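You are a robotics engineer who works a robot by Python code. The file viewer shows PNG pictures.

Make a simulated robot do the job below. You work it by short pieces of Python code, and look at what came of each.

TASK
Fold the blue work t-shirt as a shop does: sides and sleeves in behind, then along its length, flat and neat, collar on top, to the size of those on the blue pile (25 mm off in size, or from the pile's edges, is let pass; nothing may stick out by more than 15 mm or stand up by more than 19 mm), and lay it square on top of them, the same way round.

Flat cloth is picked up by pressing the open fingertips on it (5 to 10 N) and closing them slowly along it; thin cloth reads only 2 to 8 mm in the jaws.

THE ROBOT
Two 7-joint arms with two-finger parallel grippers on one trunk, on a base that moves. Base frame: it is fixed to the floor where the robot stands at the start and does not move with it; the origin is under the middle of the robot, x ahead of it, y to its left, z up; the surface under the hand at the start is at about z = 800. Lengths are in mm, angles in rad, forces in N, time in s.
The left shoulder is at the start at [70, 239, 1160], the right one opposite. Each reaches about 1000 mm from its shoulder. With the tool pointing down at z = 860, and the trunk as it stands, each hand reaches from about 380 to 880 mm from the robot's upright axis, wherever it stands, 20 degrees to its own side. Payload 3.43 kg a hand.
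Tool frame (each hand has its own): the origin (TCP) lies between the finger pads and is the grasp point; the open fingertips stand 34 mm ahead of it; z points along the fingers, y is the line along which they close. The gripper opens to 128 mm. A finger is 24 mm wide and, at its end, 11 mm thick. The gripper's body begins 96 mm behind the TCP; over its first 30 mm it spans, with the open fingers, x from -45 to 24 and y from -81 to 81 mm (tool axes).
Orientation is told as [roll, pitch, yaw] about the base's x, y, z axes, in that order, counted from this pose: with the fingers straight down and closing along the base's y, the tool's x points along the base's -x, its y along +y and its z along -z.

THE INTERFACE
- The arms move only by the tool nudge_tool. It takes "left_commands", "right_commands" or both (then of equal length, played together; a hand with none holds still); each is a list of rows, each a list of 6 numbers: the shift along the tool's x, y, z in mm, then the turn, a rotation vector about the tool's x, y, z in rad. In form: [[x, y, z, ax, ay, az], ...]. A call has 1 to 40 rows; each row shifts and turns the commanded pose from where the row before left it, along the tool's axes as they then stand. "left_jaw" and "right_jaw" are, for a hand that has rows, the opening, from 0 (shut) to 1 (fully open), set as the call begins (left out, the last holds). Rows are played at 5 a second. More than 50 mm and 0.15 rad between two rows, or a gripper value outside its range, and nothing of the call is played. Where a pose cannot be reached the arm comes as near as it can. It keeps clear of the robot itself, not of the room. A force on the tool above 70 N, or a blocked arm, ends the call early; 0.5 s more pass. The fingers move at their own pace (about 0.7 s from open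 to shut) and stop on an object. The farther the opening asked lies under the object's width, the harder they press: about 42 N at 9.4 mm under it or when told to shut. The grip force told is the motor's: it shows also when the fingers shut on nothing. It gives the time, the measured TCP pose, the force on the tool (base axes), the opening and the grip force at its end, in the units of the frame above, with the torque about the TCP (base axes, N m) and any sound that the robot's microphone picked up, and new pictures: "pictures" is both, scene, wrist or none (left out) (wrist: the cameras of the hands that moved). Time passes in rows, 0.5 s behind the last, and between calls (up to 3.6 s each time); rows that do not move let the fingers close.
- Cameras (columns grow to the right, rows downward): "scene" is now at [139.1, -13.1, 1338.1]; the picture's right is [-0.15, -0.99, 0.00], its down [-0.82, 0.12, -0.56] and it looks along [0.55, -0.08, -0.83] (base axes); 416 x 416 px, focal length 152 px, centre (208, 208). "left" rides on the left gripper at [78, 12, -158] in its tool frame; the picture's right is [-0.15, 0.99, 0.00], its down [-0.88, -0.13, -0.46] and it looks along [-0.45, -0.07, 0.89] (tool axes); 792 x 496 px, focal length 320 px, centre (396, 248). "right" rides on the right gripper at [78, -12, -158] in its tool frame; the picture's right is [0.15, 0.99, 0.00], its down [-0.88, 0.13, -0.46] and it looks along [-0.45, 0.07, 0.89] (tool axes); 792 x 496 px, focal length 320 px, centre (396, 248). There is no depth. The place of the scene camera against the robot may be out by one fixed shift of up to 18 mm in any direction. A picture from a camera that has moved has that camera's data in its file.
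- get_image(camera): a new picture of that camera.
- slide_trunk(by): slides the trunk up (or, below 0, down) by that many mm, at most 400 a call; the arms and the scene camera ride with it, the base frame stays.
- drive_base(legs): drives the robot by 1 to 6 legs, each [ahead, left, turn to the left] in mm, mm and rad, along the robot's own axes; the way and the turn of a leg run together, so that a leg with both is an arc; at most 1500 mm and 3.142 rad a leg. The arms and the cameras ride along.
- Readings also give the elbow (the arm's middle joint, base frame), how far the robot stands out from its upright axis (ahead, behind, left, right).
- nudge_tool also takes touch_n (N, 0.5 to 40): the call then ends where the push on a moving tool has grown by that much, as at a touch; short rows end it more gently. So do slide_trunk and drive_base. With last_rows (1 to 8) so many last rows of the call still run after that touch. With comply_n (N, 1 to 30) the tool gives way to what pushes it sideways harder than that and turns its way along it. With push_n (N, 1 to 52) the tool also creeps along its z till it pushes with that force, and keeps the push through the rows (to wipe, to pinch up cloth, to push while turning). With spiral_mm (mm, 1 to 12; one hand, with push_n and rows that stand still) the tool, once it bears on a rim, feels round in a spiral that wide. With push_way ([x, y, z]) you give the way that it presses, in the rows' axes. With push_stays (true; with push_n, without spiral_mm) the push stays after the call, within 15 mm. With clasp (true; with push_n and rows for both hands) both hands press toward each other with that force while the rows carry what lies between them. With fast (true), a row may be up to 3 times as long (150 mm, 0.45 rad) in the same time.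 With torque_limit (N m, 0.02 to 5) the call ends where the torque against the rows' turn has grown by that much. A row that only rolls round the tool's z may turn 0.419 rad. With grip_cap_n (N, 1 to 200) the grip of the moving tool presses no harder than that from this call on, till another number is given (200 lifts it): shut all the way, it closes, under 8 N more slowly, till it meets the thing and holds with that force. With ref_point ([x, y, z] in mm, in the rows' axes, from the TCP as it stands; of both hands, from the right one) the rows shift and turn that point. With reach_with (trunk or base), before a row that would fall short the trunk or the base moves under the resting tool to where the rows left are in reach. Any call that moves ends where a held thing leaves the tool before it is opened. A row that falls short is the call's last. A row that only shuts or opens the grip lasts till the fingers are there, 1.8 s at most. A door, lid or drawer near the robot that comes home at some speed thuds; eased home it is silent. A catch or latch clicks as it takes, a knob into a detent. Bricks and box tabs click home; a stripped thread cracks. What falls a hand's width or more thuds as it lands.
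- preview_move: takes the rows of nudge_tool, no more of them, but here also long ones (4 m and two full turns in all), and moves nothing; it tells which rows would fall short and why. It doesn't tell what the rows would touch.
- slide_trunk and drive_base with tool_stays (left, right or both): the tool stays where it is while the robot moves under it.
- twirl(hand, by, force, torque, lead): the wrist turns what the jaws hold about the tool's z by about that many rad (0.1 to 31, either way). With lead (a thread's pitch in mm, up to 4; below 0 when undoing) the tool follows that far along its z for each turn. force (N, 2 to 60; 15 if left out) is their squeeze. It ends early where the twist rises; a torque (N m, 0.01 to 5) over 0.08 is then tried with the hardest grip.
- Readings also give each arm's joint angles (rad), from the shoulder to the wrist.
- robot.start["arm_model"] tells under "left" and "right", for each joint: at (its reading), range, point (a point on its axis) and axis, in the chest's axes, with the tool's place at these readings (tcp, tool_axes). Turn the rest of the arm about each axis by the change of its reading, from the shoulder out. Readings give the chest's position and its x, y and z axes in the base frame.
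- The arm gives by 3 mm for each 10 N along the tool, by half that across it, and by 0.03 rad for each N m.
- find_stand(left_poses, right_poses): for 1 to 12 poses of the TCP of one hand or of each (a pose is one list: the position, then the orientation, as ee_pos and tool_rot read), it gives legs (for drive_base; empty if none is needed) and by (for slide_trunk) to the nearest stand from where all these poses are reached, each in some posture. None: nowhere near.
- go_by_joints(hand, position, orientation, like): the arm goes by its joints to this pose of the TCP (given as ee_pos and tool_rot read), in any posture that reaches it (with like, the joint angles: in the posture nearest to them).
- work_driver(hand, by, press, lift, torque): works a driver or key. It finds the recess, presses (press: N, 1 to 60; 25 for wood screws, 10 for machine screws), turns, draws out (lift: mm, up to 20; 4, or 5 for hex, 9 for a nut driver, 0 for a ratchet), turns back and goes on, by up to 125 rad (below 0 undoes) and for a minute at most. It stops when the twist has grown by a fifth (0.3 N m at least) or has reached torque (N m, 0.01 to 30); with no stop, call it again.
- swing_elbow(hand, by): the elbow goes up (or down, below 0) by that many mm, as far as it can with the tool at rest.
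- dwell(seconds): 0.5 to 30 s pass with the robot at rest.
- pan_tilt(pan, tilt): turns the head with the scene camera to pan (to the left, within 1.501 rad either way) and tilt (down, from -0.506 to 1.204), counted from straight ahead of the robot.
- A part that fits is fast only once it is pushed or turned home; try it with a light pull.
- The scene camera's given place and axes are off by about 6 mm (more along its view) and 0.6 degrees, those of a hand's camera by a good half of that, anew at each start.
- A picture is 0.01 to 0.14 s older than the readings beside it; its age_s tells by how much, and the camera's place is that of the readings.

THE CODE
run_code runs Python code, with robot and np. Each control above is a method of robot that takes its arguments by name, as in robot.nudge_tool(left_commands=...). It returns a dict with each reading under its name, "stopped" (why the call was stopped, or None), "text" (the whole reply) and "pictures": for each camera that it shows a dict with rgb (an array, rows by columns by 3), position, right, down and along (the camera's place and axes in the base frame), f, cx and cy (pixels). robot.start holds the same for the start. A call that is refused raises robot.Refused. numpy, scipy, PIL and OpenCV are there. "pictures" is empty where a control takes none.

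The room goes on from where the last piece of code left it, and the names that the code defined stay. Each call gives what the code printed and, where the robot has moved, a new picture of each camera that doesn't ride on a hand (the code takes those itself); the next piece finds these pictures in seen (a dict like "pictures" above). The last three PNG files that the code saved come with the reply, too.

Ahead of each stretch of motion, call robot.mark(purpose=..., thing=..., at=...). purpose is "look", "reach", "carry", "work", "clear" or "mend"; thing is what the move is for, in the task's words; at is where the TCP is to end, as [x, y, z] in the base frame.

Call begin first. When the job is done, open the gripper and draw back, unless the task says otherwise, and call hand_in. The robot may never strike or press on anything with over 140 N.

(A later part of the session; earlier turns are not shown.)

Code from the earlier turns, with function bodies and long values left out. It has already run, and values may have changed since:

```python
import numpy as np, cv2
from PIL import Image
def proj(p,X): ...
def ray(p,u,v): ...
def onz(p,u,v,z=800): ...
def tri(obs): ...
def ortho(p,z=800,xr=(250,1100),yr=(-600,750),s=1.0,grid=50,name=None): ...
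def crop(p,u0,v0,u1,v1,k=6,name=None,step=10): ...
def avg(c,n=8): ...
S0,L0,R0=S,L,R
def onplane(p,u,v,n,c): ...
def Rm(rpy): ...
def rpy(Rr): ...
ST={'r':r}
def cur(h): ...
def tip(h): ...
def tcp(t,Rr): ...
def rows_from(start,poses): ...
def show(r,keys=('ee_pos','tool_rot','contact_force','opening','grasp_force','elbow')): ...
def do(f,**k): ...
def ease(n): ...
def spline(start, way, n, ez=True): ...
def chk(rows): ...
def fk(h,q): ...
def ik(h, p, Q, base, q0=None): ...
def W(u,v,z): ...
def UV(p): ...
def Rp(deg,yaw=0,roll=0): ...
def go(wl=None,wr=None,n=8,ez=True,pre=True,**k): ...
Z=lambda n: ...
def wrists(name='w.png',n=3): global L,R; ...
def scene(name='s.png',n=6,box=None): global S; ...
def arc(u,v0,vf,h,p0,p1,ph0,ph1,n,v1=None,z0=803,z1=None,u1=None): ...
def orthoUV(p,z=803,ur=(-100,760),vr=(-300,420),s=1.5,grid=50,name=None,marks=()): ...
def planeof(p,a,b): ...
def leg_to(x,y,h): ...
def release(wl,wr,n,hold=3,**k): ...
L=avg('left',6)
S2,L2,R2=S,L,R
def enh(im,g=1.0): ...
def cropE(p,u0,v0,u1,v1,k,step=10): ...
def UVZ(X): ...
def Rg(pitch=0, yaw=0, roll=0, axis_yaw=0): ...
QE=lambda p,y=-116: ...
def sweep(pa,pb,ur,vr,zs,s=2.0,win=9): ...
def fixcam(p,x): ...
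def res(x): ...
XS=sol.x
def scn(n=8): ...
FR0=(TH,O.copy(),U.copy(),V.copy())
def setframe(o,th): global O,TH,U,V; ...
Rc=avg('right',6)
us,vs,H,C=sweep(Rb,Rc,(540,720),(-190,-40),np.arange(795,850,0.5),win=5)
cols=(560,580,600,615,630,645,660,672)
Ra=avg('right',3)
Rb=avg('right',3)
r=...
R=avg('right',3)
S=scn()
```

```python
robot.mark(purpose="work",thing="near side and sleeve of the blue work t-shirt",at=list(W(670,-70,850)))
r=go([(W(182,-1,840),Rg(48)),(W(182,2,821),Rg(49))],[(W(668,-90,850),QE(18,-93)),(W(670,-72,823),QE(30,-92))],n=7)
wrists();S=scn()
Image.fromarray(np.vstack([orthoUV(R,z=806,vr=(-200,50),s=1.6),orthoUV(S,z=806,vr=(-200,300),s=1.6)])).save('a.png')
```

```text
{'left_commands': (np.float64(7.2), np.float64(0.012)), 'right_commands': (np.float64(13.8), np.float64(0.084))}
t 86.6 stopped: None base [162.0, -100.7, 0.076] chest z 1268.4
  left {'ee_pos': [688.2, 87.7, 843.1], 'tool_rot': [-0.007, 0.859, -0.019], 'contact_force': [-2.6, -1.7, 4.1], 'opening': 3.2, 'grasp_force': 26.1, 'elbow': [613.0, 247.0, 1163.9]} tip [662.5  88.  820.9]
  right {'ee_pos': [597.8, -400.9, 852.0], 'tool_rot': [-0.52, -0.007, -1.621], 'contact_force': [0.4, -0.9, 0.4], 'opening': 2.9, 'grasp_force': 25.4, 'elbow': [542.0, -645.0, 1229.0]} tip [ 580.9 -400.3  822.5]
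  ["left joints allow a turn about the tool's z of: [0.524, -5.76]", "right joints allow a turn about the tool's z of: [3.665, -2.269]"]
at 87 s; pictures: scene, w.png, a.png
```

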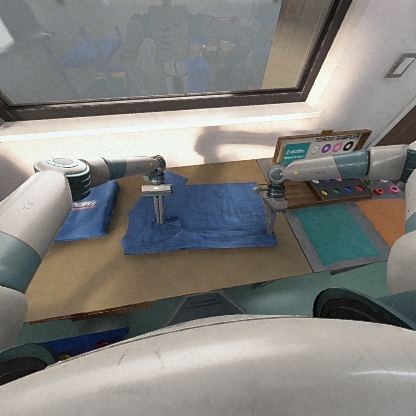

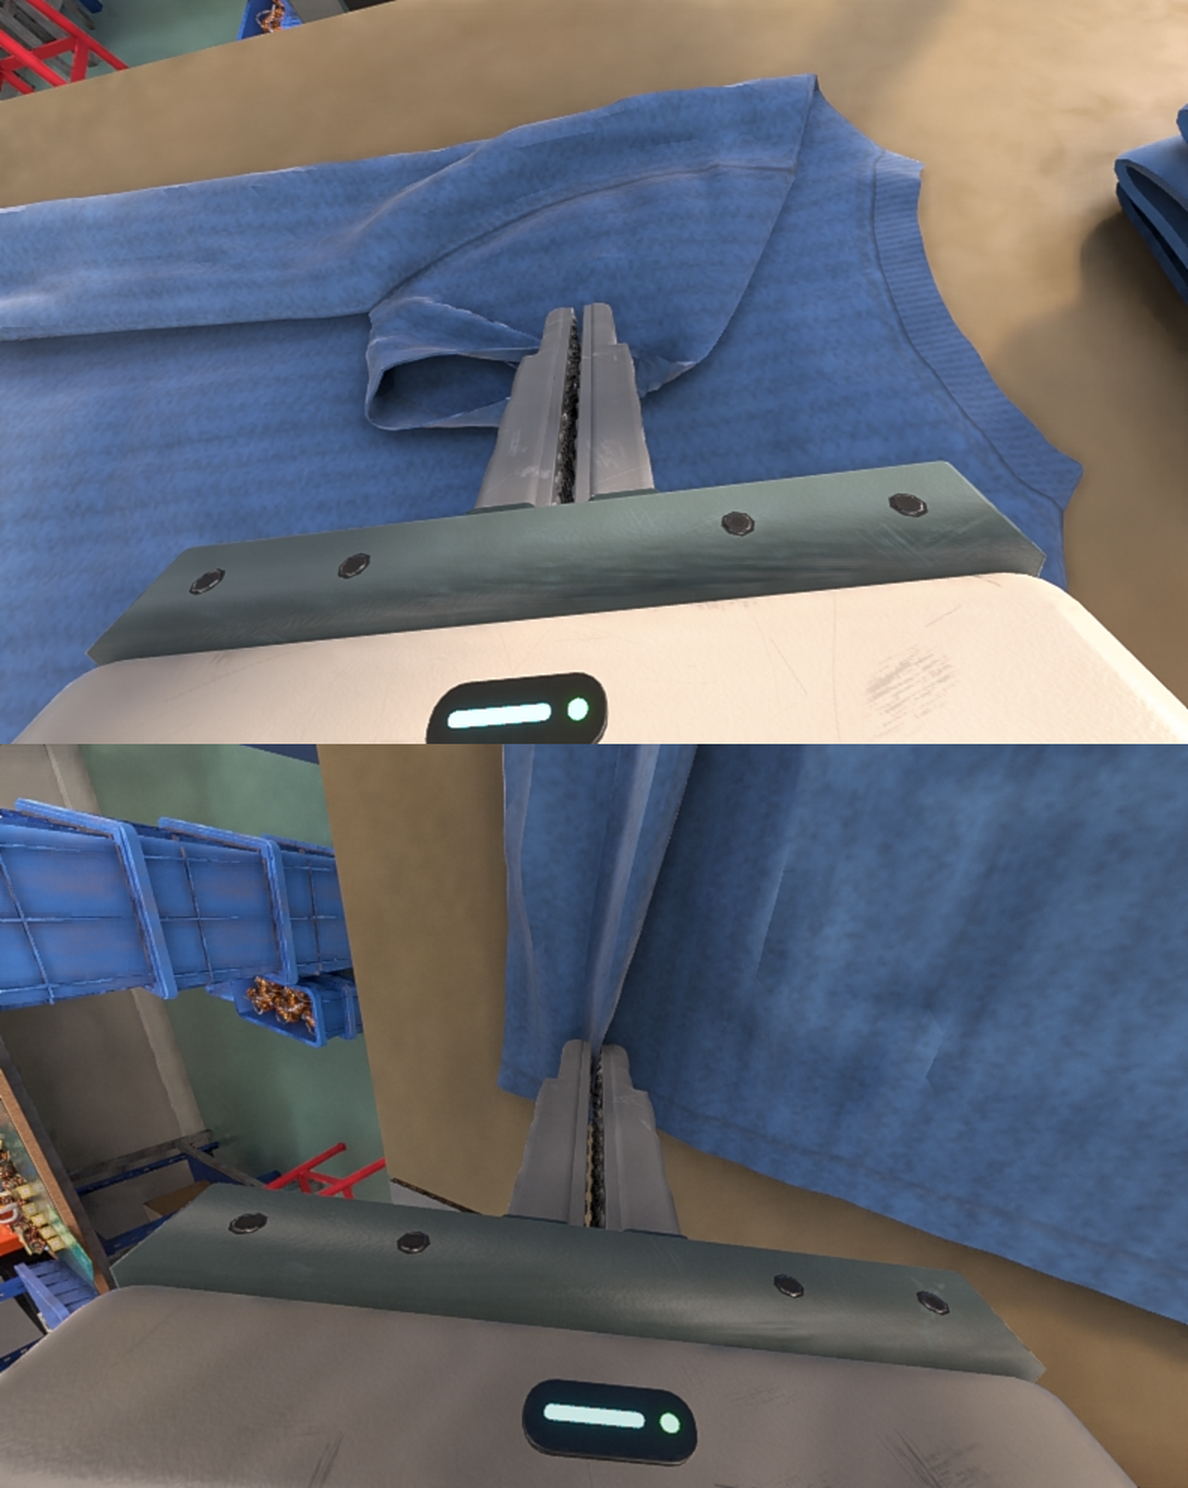

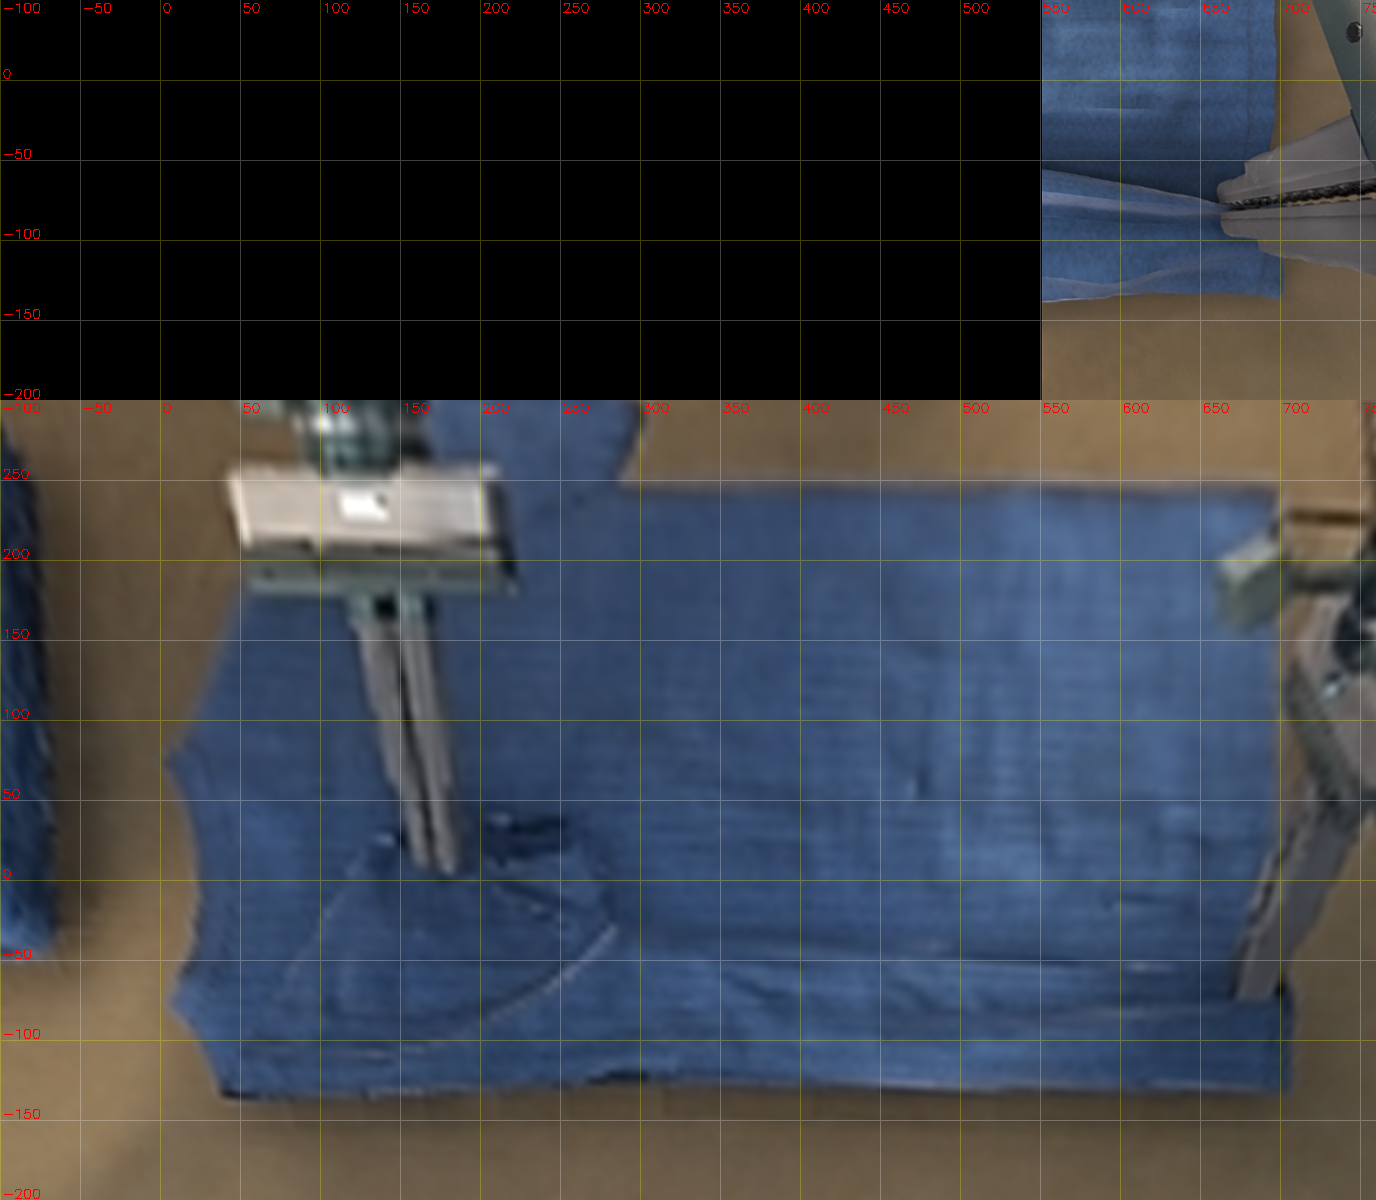

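```python
robot.mark(purpose="clear",thing="near side and sleeve of the blue work t-shirt",at=list(W(182,70,920)))
r=release([(W(182,35,828),Rg(46)),(W(184,75,885),Rg(30))],[(W(670,-25,826),QE(26,-92)),(W(668,30,880),QE(8,-90))],9,left_jaw=0.36,right_jaw=0.2)
wrists();S=scn()
Image.fromarray(np.vstack([orthoUV(L,z=806,vr=(-200,120),s=1.6),orthoUV(R,z=806,vr=(-200,50),s=1.6),orthoUV(S,z=806,vr=(-200,150),s=1.6)])).save('a.png')
```

```text
{'left_commands': (np.float64(14.2), np.float64(0.056)), 'right_commands': (np.float64(15.8), np.float64(0.068))}
t 90.3 stopped: None base [162.0, -100.7, 0.076] chest z 1268.8
  left {'ee_pos': [751.6, 83.3, 914.4], 'tool_rot': [0.002, 0.522, -0.018], 'contact_force': [-1.3, -1.2, 1.2], 'opening': 46.5, 'grasp_force': 0.0, 'elbow': [617.0, 276.0, 1247.0]} tip [734.7  83.7 884.9]
  right {'ee_pos': [686.7, -398.8, 914.3], 'tool_rot': [-0.143, -0.002, -1.588], 'contact_force': [-0.2, -0.9, 0.0], 'opening': 25.8, 'grasp_force': 0.0, 'elbow': [532.0, -656.0, 1271.0]} tip [ 681.9 -398.8  880.6]
  ["left joints allow a turn about the tool's z of: [0.524, -5.585]", "right joints allow a turn about the tool's z of: [3.491, -2.443]"]
at 90 s; pictures: scene, w.png, a.png
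```

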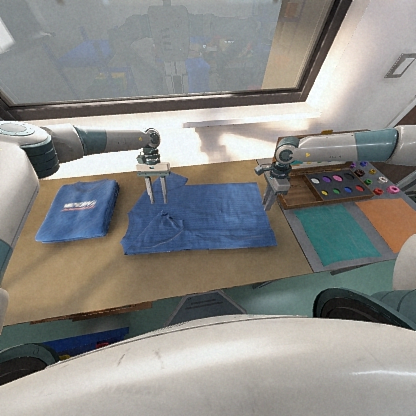

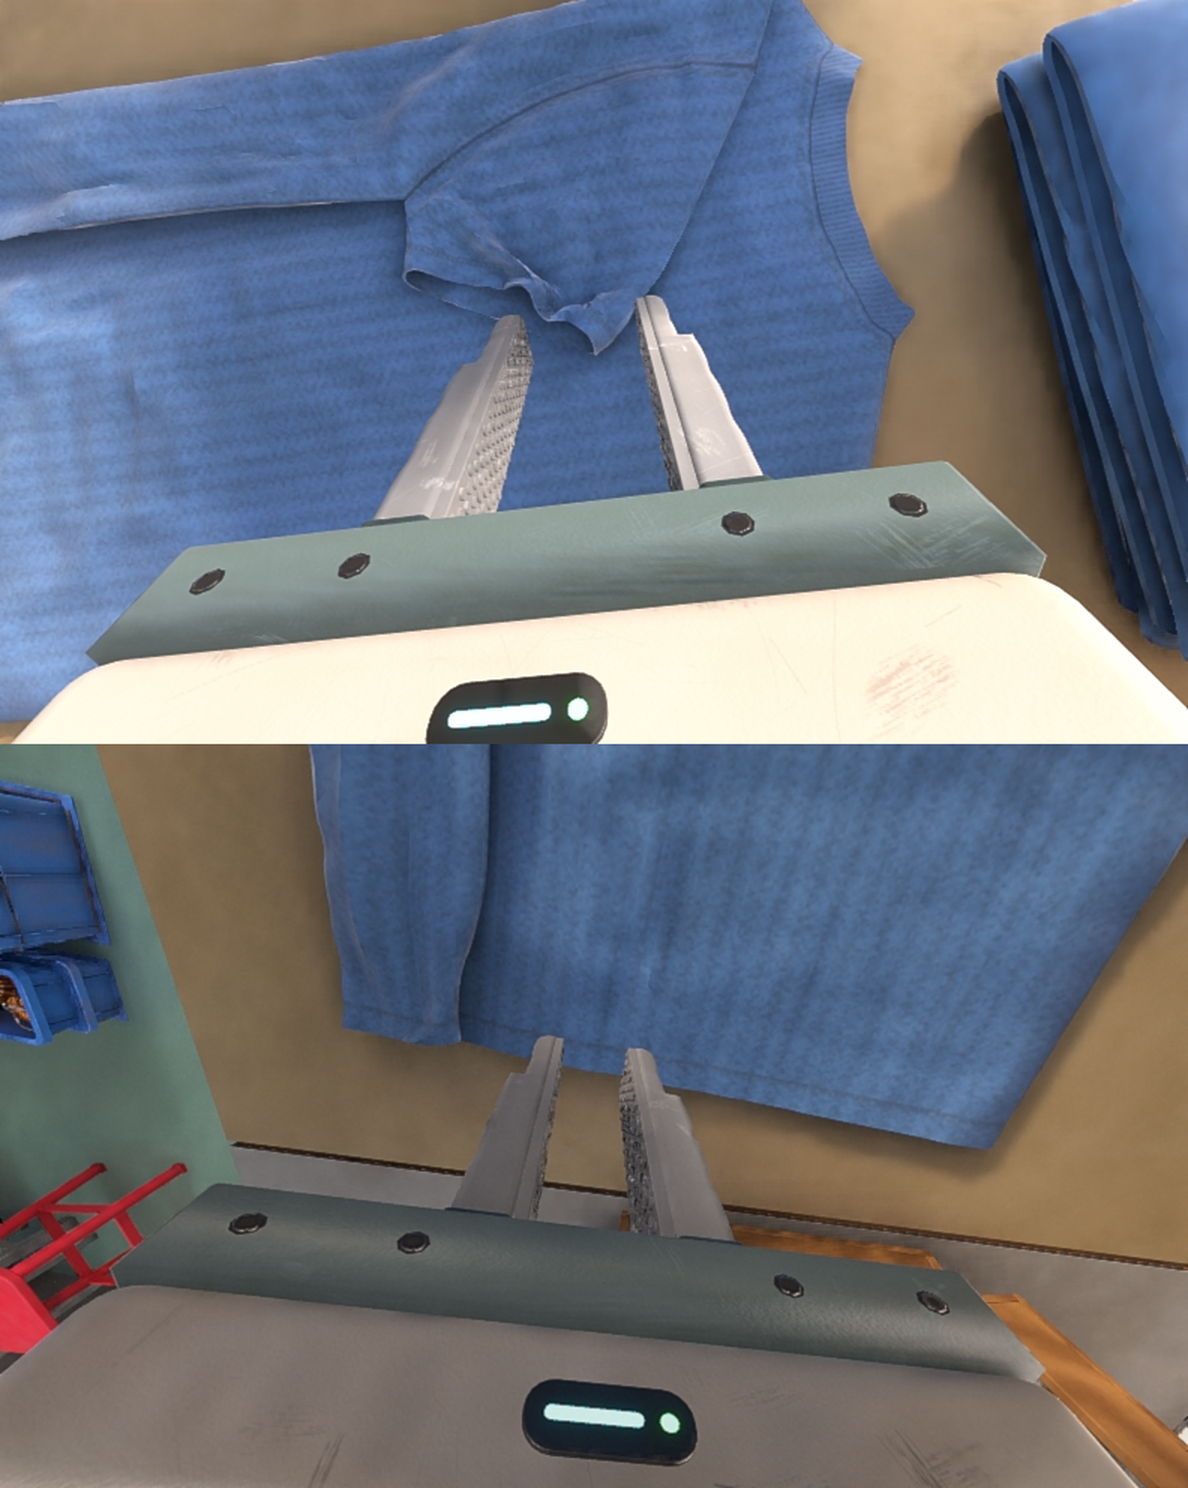

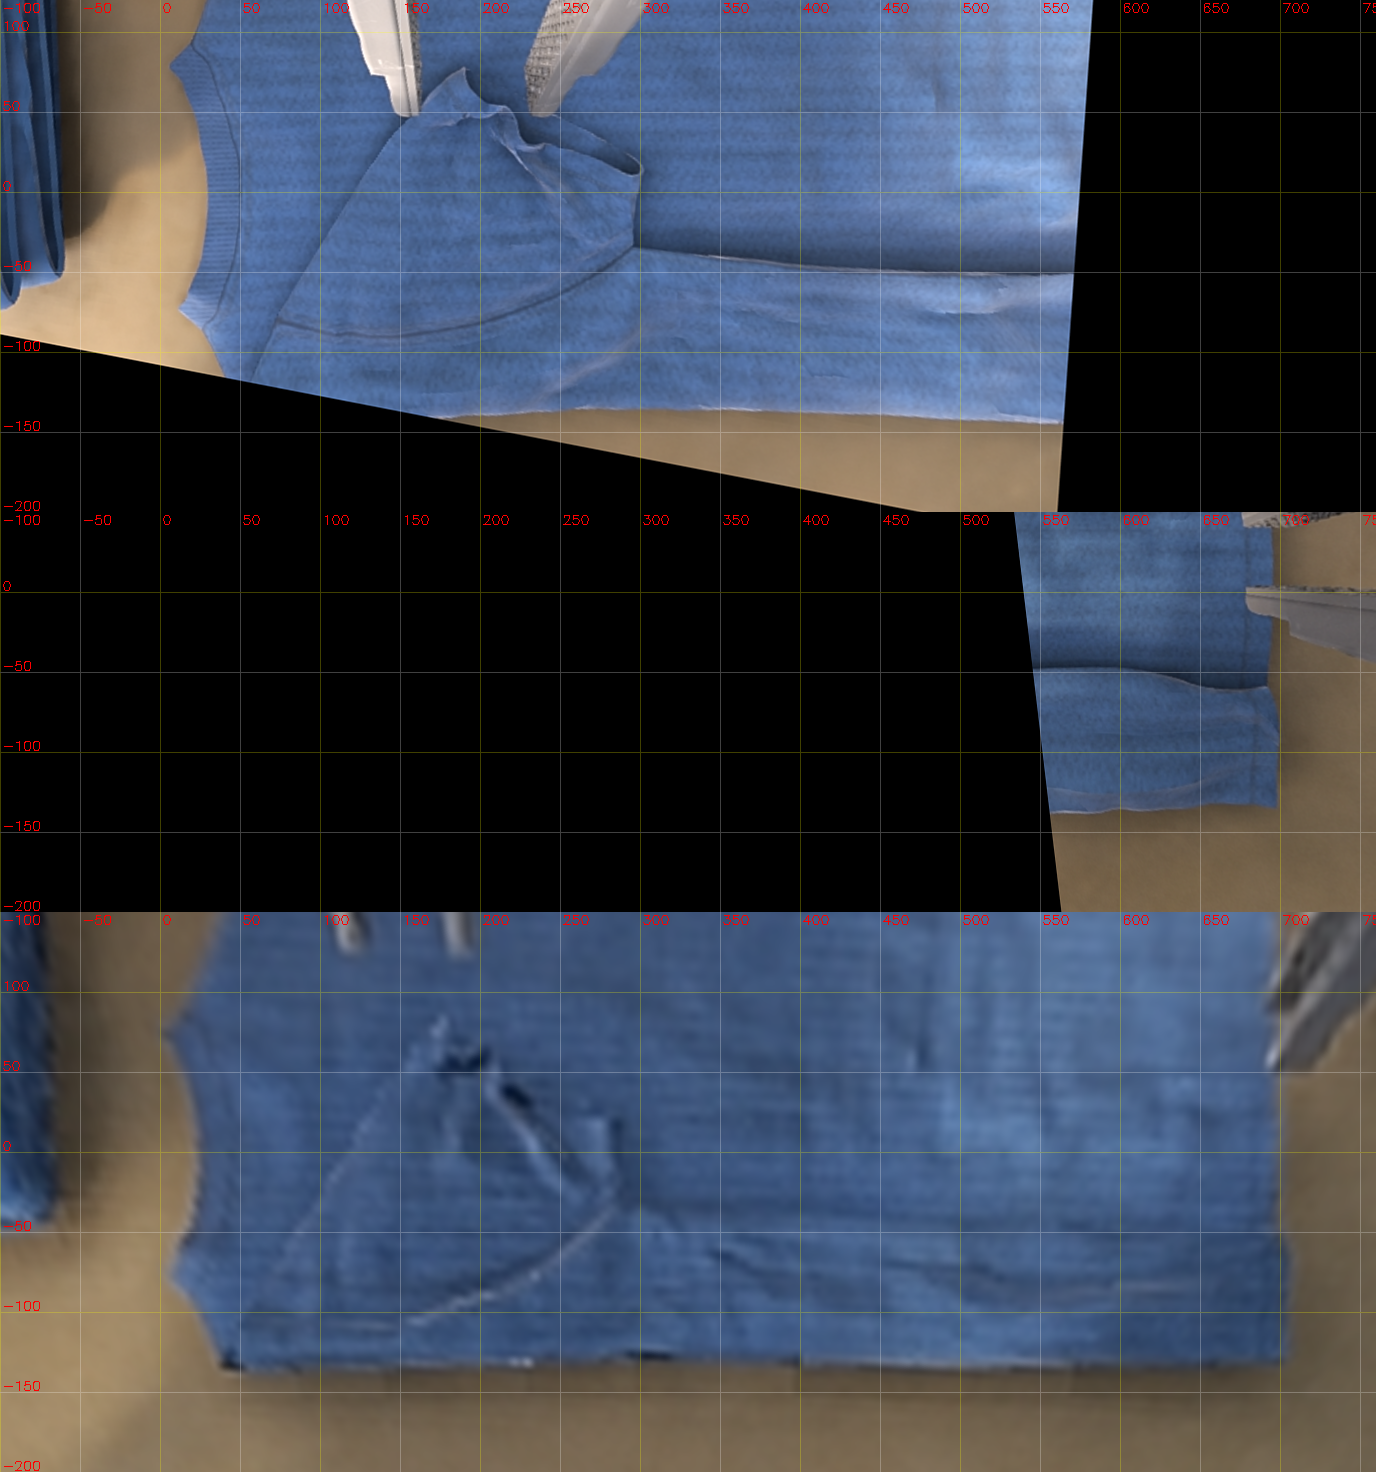

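```python
L9,R9,S9=L,R,S
S0f=fixcam(S0,XS);S2f=fixcam(S2,XS)
Image.fromarray(np.vstack([crop(S0,130,55,290,145,8),crop(S9,150,90,310,180,8)])).save('a.png')
crop(S2,150,70,310,160,8,name='b.png');
base=(162,-100.7,0.076,1268)
for h,ws in(('left',[(W(175,352,803),Rg(0)),(W(175,352,803),Rg(-10)),(W(175,352,803),Rg(-20)),(W(175,352,803),Rg(0,90)),(W(175,-60,825),Rg(-30)),(W(175,-60,825),Rg(-45)),(W(175,-60,825),Rg(-30,90))]),
            ('right',[(W(680,222,803),QE(0,-90)),(W(680,70,825),QE(-35,-90))])):
    q=ST['r'][h+'_joint angles'];o=[]
    for t,Q in ws:
        q2,e,el=ik(h,tcp(t,Q),Q,base,q);print(h,UVZ(t),rpy(Q).round(2),round(e),el.round())
```

```text
left [175. 352. 803.] [ 0.    0.   -0.02] 42 [ 633.  123. 1164.]
left [175. 352. 803.] [-0.   -0.17 -0.02] 7 [ 632.  121. 1159.]
left [175. 352. 803.] [-0.   -0.35 -0.02] 0 [ 635.  210. 1195.]
left [175. 352. 803.] [0.   0.   1.56] 42 [ 633.  116. 1163.]
left [175. -60. 825.] [ 0.   -0.52 -0.02] 0 [ 488.  433. 1100.]
left [175. -60. 825.] [-0.   -0.79 -0.02] 47 [ 627.  261. 1217.]
left [175. -60. 825.] [-0.52 -0.    1.56] 0 [ 432.  434. 1035.]
right [680. 222. 803.] [ 0.    0.   -1.59] 0 [ 609. -568. 1217.]
right [680.  70. 825.] [ 0.61  0.   -1.59] 0 [ 467. -698. 1191.]
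at 90 s; pictures: a.png, b.png
```

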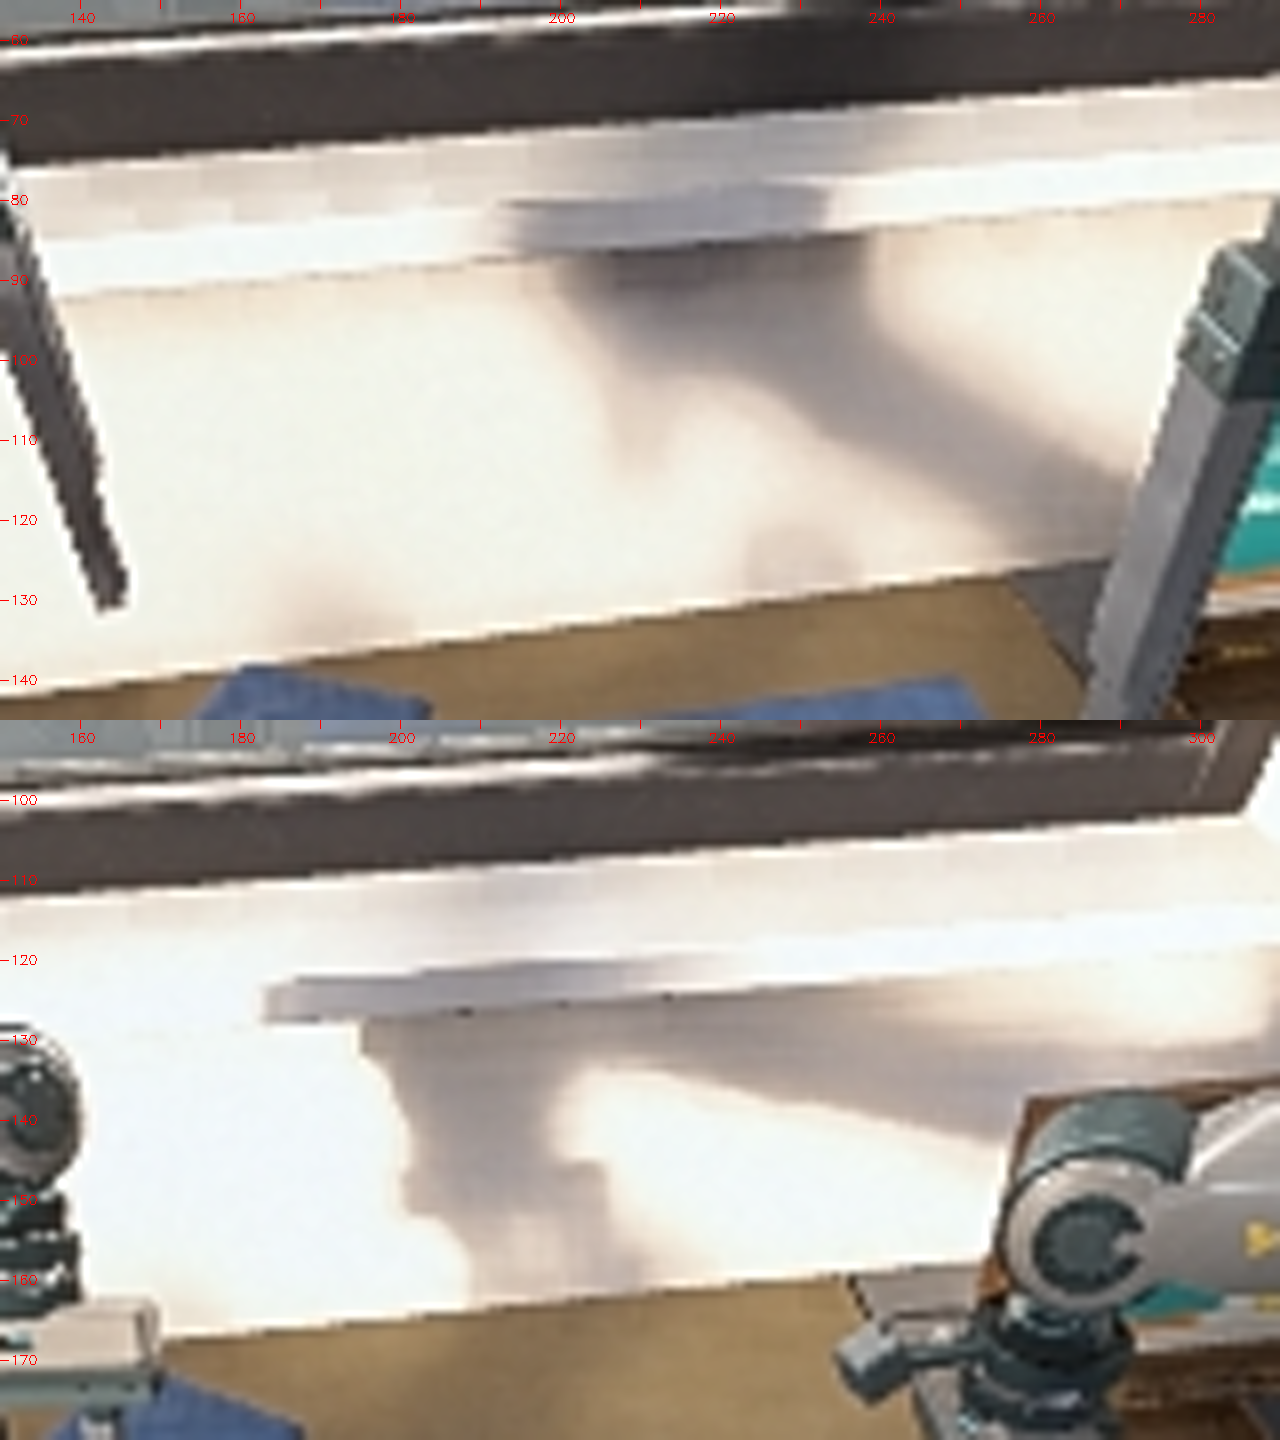

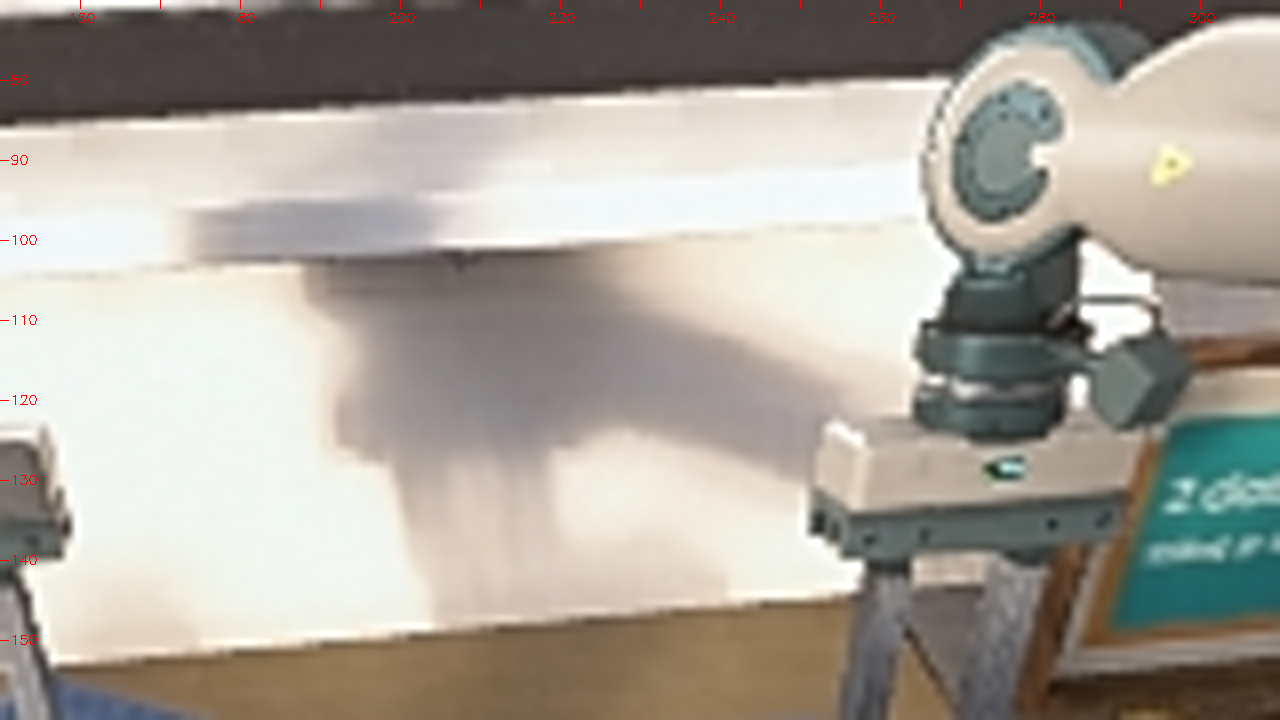

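```python
Vt=FR0[3];Ot=FR0[1]
for nm,obs in {'sill low':[(S0f,210,86.6),(S2f,210,101.5),(S9,210,126.3)],'frame low':[(S0f,210,70.3),(S2f,210,82.6),(S9,210,108.4)],'table':[(S0f,210,132.9),(S2f,210,148.4),(S9,210,163.7)]}.items():
    A=[];b=[]
    for p,u,v in obs:
        d=ray(p,u,v);dv=d[:2]@Vt;c=np.array([(p['position'][:2]-Ot)@Vt,p['position'][2]]);n=np.array([-d[2],dv]);n/=np.linalg.norm(n);A.append(n);b.append(n@c)
    x=np.linalg.lstsq(np.array(A),np.array(b),rcond=None)[0];print(nm,x.round(),(np.array(A)@x-b).round(1))
print('tip of far sleeve in table frame',(W(170,382,0)[:2]-Ot)@Vt)
```

```text
sill low [ 390. 1034.] [ 1.1 -1.6  0.5]
frame low [ 506. 1067.] [ 1.1 -1.5  0.4]
table [414. 771.] [ 1.8 -3.4  1.5]
tip of far sleeve in table frame 359.306257214229
at 90 s; pictures: none, as the robot has not moved
```

```python
print('lid hinge',onz(S9,273,177,835).round(),'lid top',tri([(S9,278,137),(S2f,284,111.5)]))
robot.mark(purpose="reach",thing="far sleeve and far hem corner of the blue work t-shirt",at=list(W(183,355,835)))
r=go([(W(184,220,905),Rg(3)),(W(183,358,850),Rg(-19))],[(W(675,130,885),QE(3,-90)),(W(681,224,848),QE(0,-90))],n=14,left_jaw=0.33,right_jaw=0.26)
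wrists(n=5)
Image.fromarray(np.hstack([orthoUV(L,z=802,ur=(80,330),vr=(220,420),s=3.5,grid=20),orthoUV(R,z=802,ur=(540,740),vr=(120,320),s=3.5,grid=20)])).save('a.png')
```

```text
lid hinge [ 904. -520.  835.] lid top (array([ 960.83273835, -476.65056618, 1043.78068542]), [array([-1.9, -0.1]), array([2.2, 0. ])])
{'left_commands': (np.float64(23.7), np.float64(0.087)), 'right_commands': (np.float64(17.6), np.float64(0.017))}
t 94.0 stopped: None base [162.0, -100.7, 0.076] chest z 1269.5
  left {'ee_pos': [1007.0, 82.1, 881.9], 'tool_rot': [0.002, -0.33, -0.017], 'contact_force': [0.3, 1.2, -0.7], 'opening': 42.6, 'grasp_force': 0.0, 'elbow': [631.0, 210.0, 1219.0]} tip [1018.    82.   849.7]
  right {'ee_pos': [876.0, -414.4, 882.7], 'tool_rot': [0.004, 0.003, -1.588], 'contact_force': [-0.4, 0.3, 0.5], 'opening': 32.9, 'grasp_force': 0.0, 'elbow': [601.0, -578.0, 1247.0]} tip [ 876.1 -414.3  848.7]
  ["left joints allow a turn about the tool's z of: [0.349, -5.585]", "right joints allow a turn about the tool's z of: [3.84, -2.094]"]
at 94 s; pictures: scene, w.png, a.png
```

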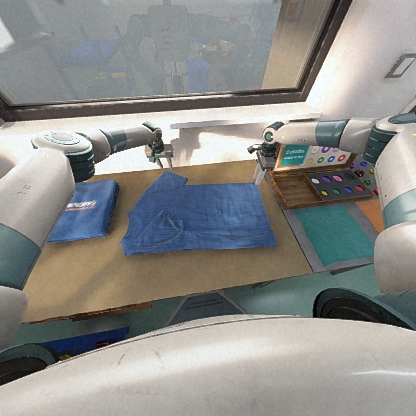

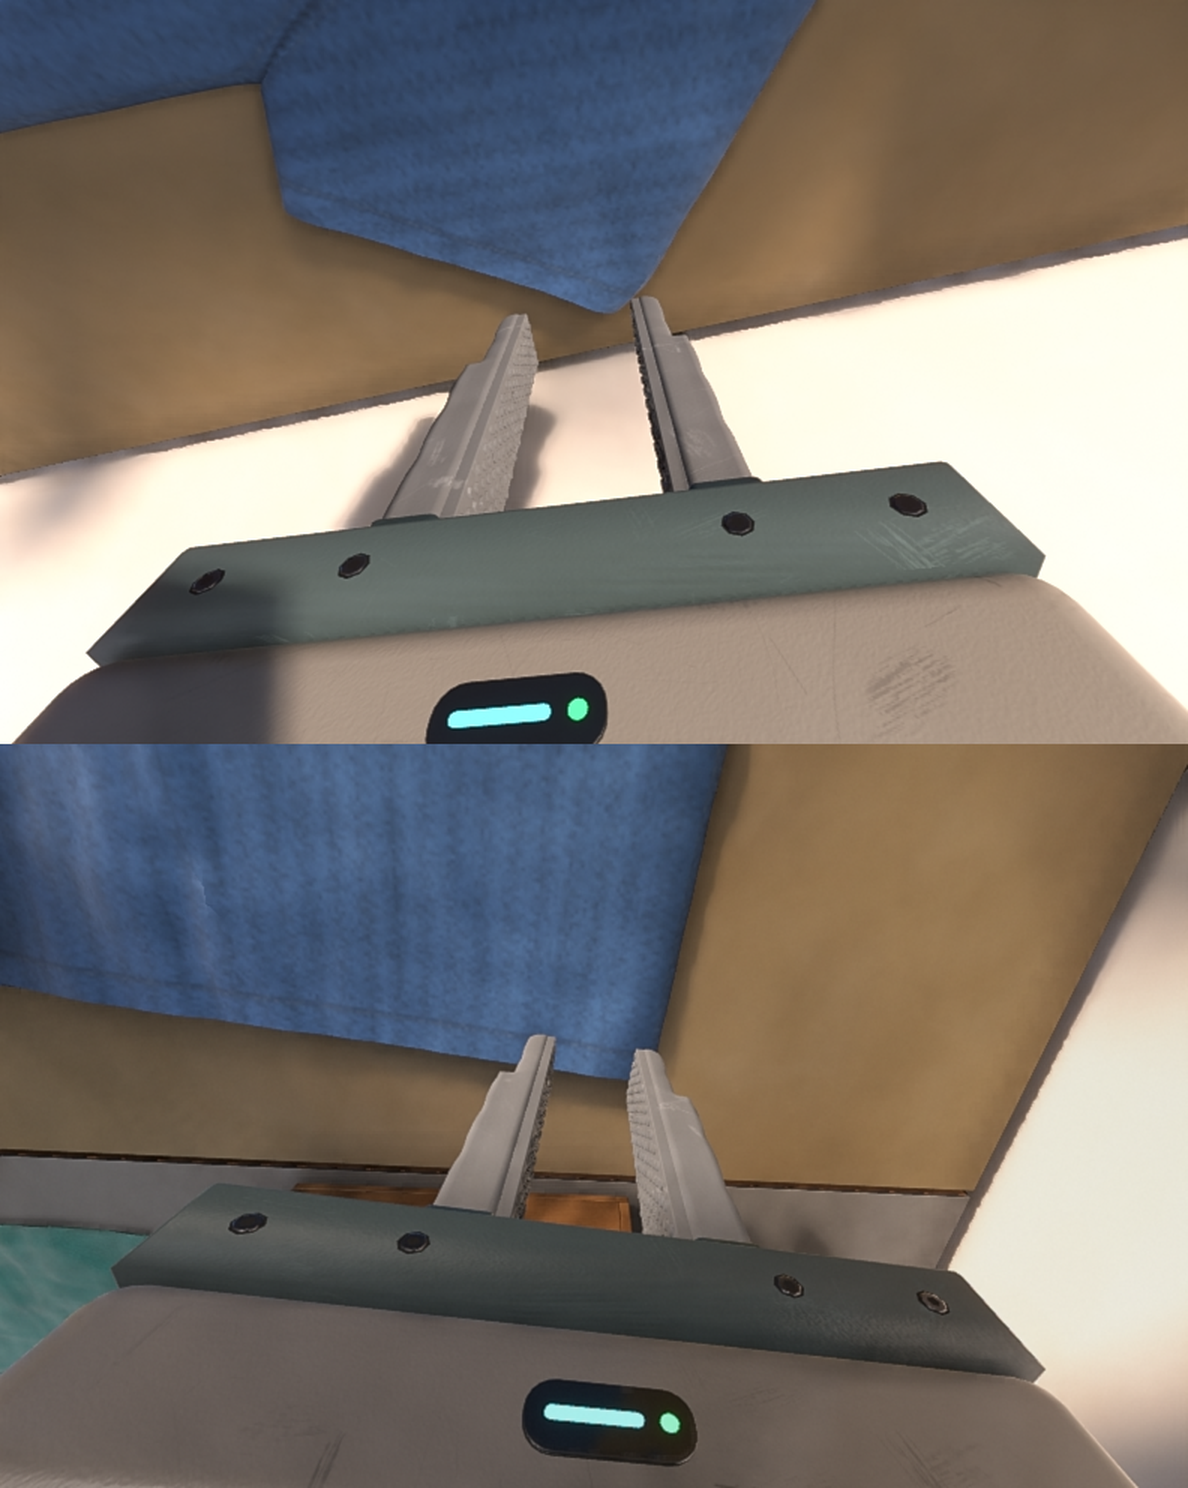

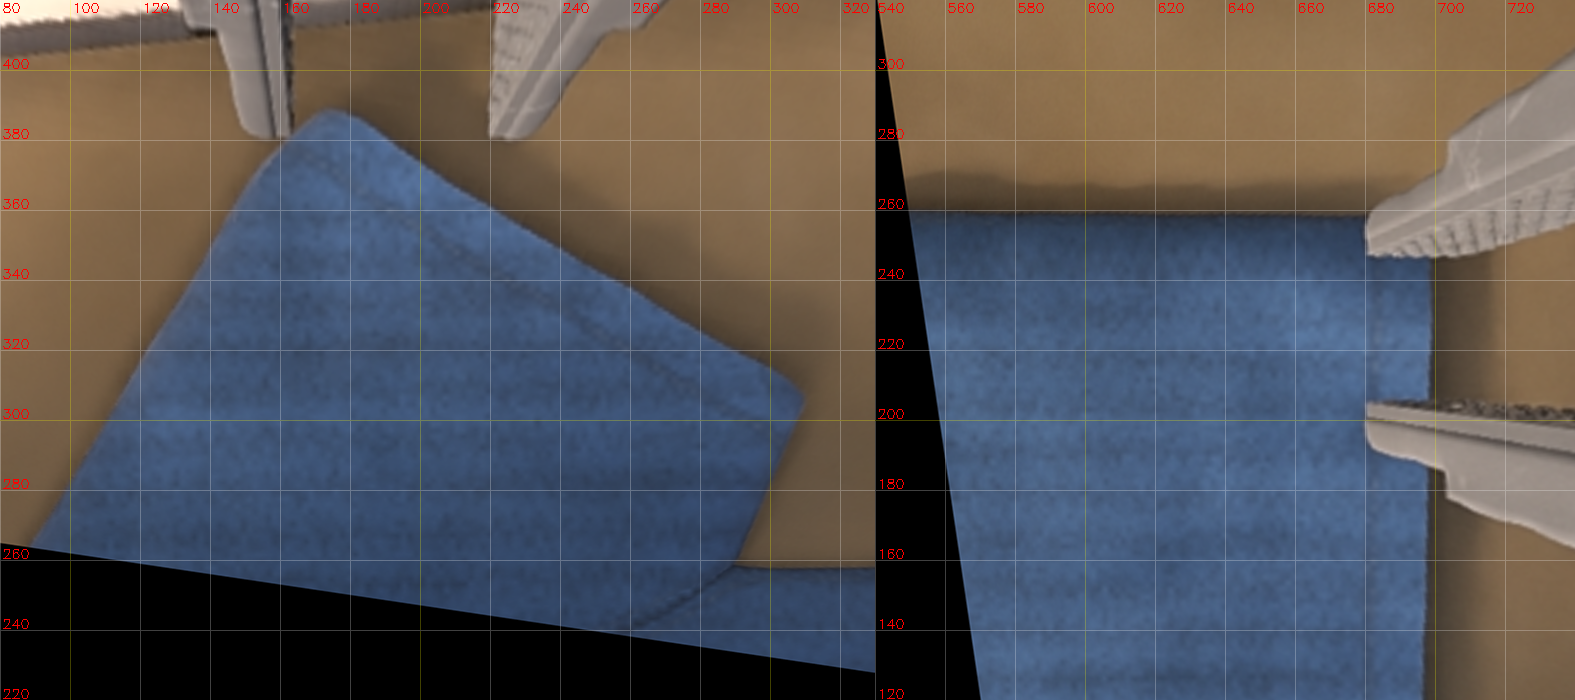

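```python
r=go([(W(184,370,811),Rg(-19))],[(W(683,235,808),QE(0,-90))],n=5)
r=do(robot.nudge_tool,left_commands=Z(6),right_commands=Z(6),push_n=7)
wrists('a.png')
print(UVZ(tip('left')),UVZ(tip('right')))
```

```text
{'left_commands': (np.float64(10.4), np.float64(0.001)), 'right_commands': (np.float64(10.9), np.float64(0.001))}
t 96.3 stopped: None base [162.0, -100.7, 0.076] chest z 1269.5
  left {'ee_pos': [1018.6, 79.0, 843.8], 'tool_rot': [0.002, -0.33, -0.017], 'contact_force': [0.3, 0.6, -0.6], 'opening': 42.6, 'grasp_force': 0.1, 'elbow': [629.0, 169.0, 1180.0]} tip [1029.6   78.9  811.6]
  right {'ee_pos': [886.4, -416.6, 841.6], 'tool_rot': [0.004, 0.003, -1.588], 'contact_force': [-0.2, -0.3, 0.7], 'opening': 32.9, 'grasp_force': 0.1, 'elbow': [608.0, -563.0, 1221.0]} tip [ 886.5 -416.5  807.6]
  ["left joints allow a turn about the tool's z of: [0.175, -5.76]", "right joints allow a turn about the tool's z of: [4.014, -1.92]"]
t 97.6 stopped: None base [161.9, -100.7, 0.076] chest z 1269.7
  left {'ee_pos': [1022.3, 79.4, 837.5], 'tool_rot': [-0.002, -0.33, -0.017], 'contact_force': [-2.1, 1.1, 7.9], 'opening': 42.6, 'grasp_force': 0.0, 'elbow': [626.0, 145.0, 1166.0]} tip [1033.3   79.1  805.3]
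  right {'ee_pos': [886.7, -417.0, 836.7], 'tool_rot': [0.004, 0.003, -1.588], 'contact_force': [-0.6, 0.0, 6.6], 'opening': 32.9, 'grasp_force': 0.1, 'elbow': [610.0, -559.0, 1217.0]} tip [ 886.8 -416.9  802.7]
  ["left joints allow a turn about the tool's z of: [0.175, -5.76]", "right joints allow a turn about the tool's z of: [4.014, -1.92]"]
[184.6 373.5 805.3] [682.9 234.9 802.7]
at 98 s; pictures: scene, a.png
```

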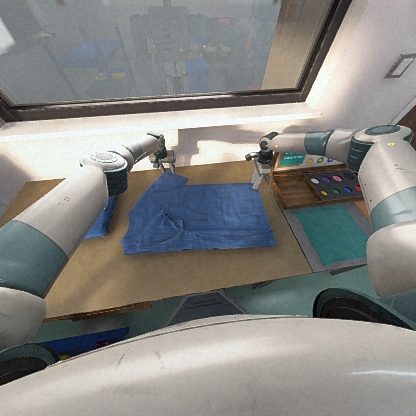

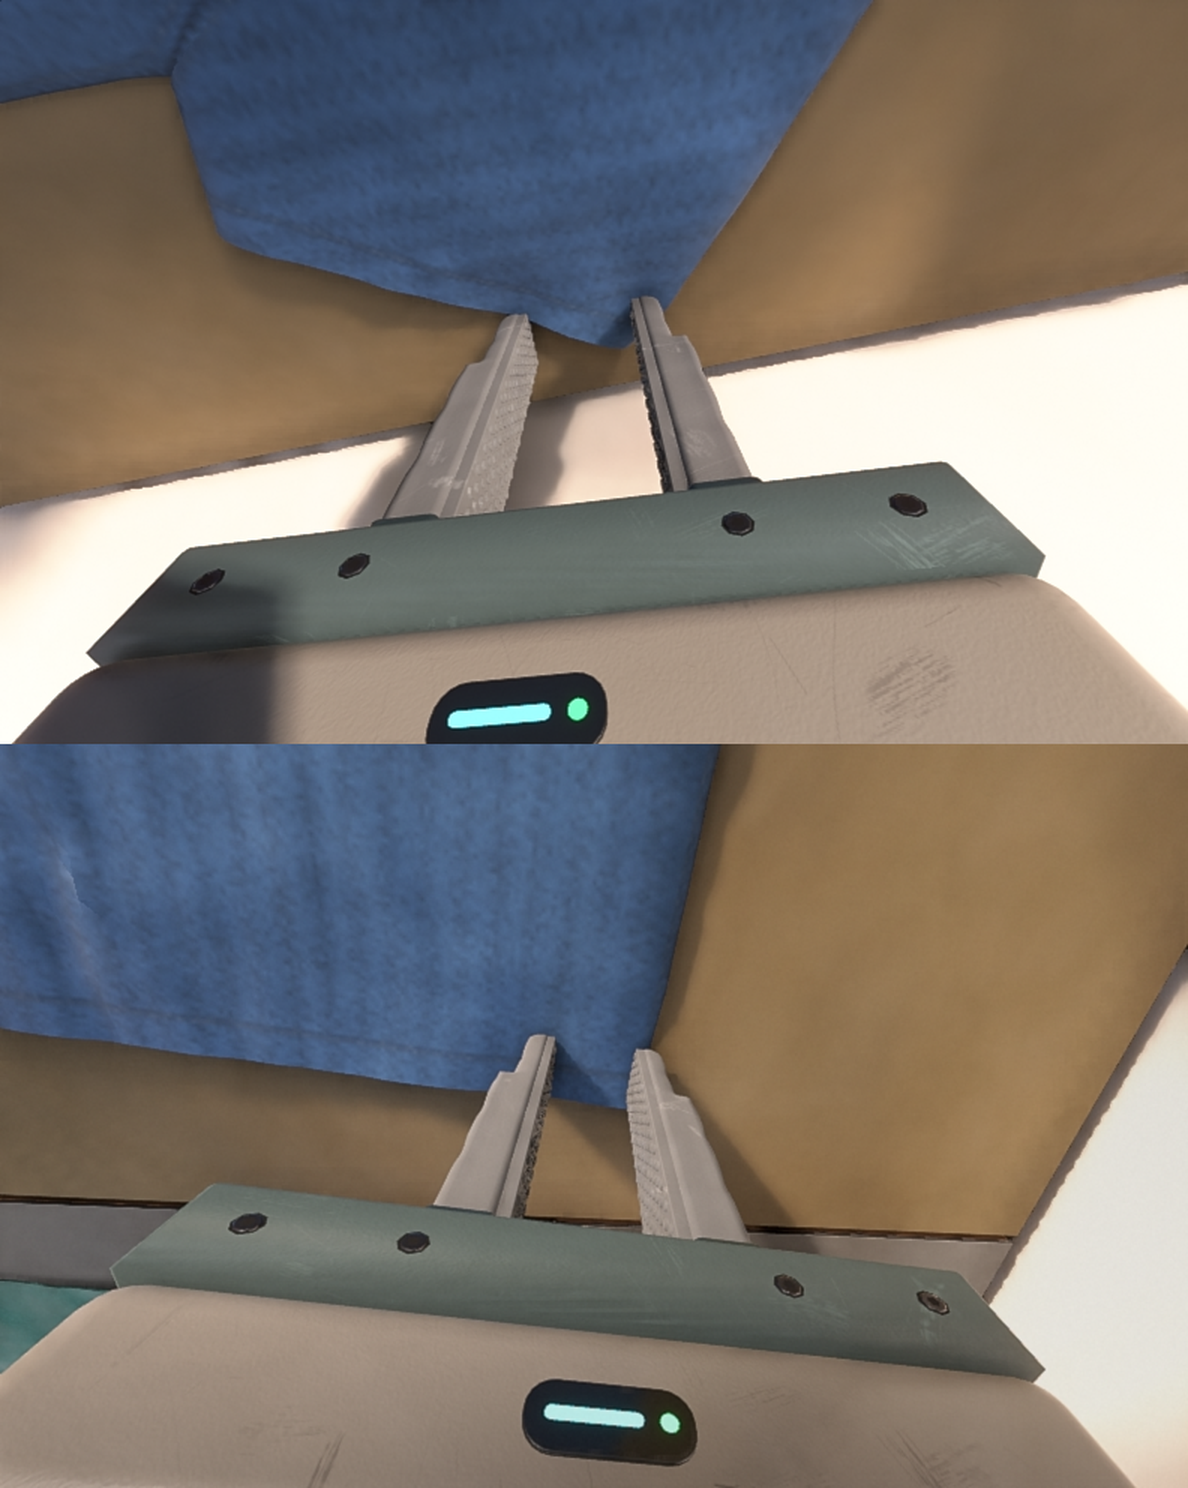

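```python
a=Z(10);b=Z(10)
for i in range(5): b[i][1]=-2.8
r=do(robot.nudge_tool,left_commands=a,right_commands=b,push_n=7,left_jaw=0,right_jaw=0,grip_cap_n=7)
wrists();S=scn()
print(UVZ(tip('left')),UVZ(tip('right')))
orthoUV(S,z=804,vr=(-200,420),s=1.6,name='a.png');
```

```text
t 101.1 stopped: None base [162.0, -100.7, 0.076] chest z 1269.6
  left {'ee_pos': [1022.9, 78.7, 837.5], 'tool_rot': [-0.002, -0.33, -0.014], 'contact_force': [-0.8, -0.2, 7.9], 'opening': 4.2, 'grasp_force': 8.7, 'elbow': [626.0, 143.0, 1165.0]} tip [1033.9   78.5  805.3]
  right {'ee_pos': [872.4, -416.7, 836.8], 'tool_rot': [0.003, 0.002, -1.583], 'contact_force': [-0.2, 0.9, 7.2], 'opening': 0.0, 'grasp_force': 32.3, 'elbow': [603.0, -570.0, 1220.0]} tip [ 872.5 -416.6  802.8]
  ["left joints allow a turn about the tool's z of: [0.175, -5.76]", "right joints allow a turn about the tool's z of: [3.84, -1.92]"]
[185.3 374.2 805.3] [682.9 220.5 802.8]
at 103 s; pictures: scene, w.png, a.png
```

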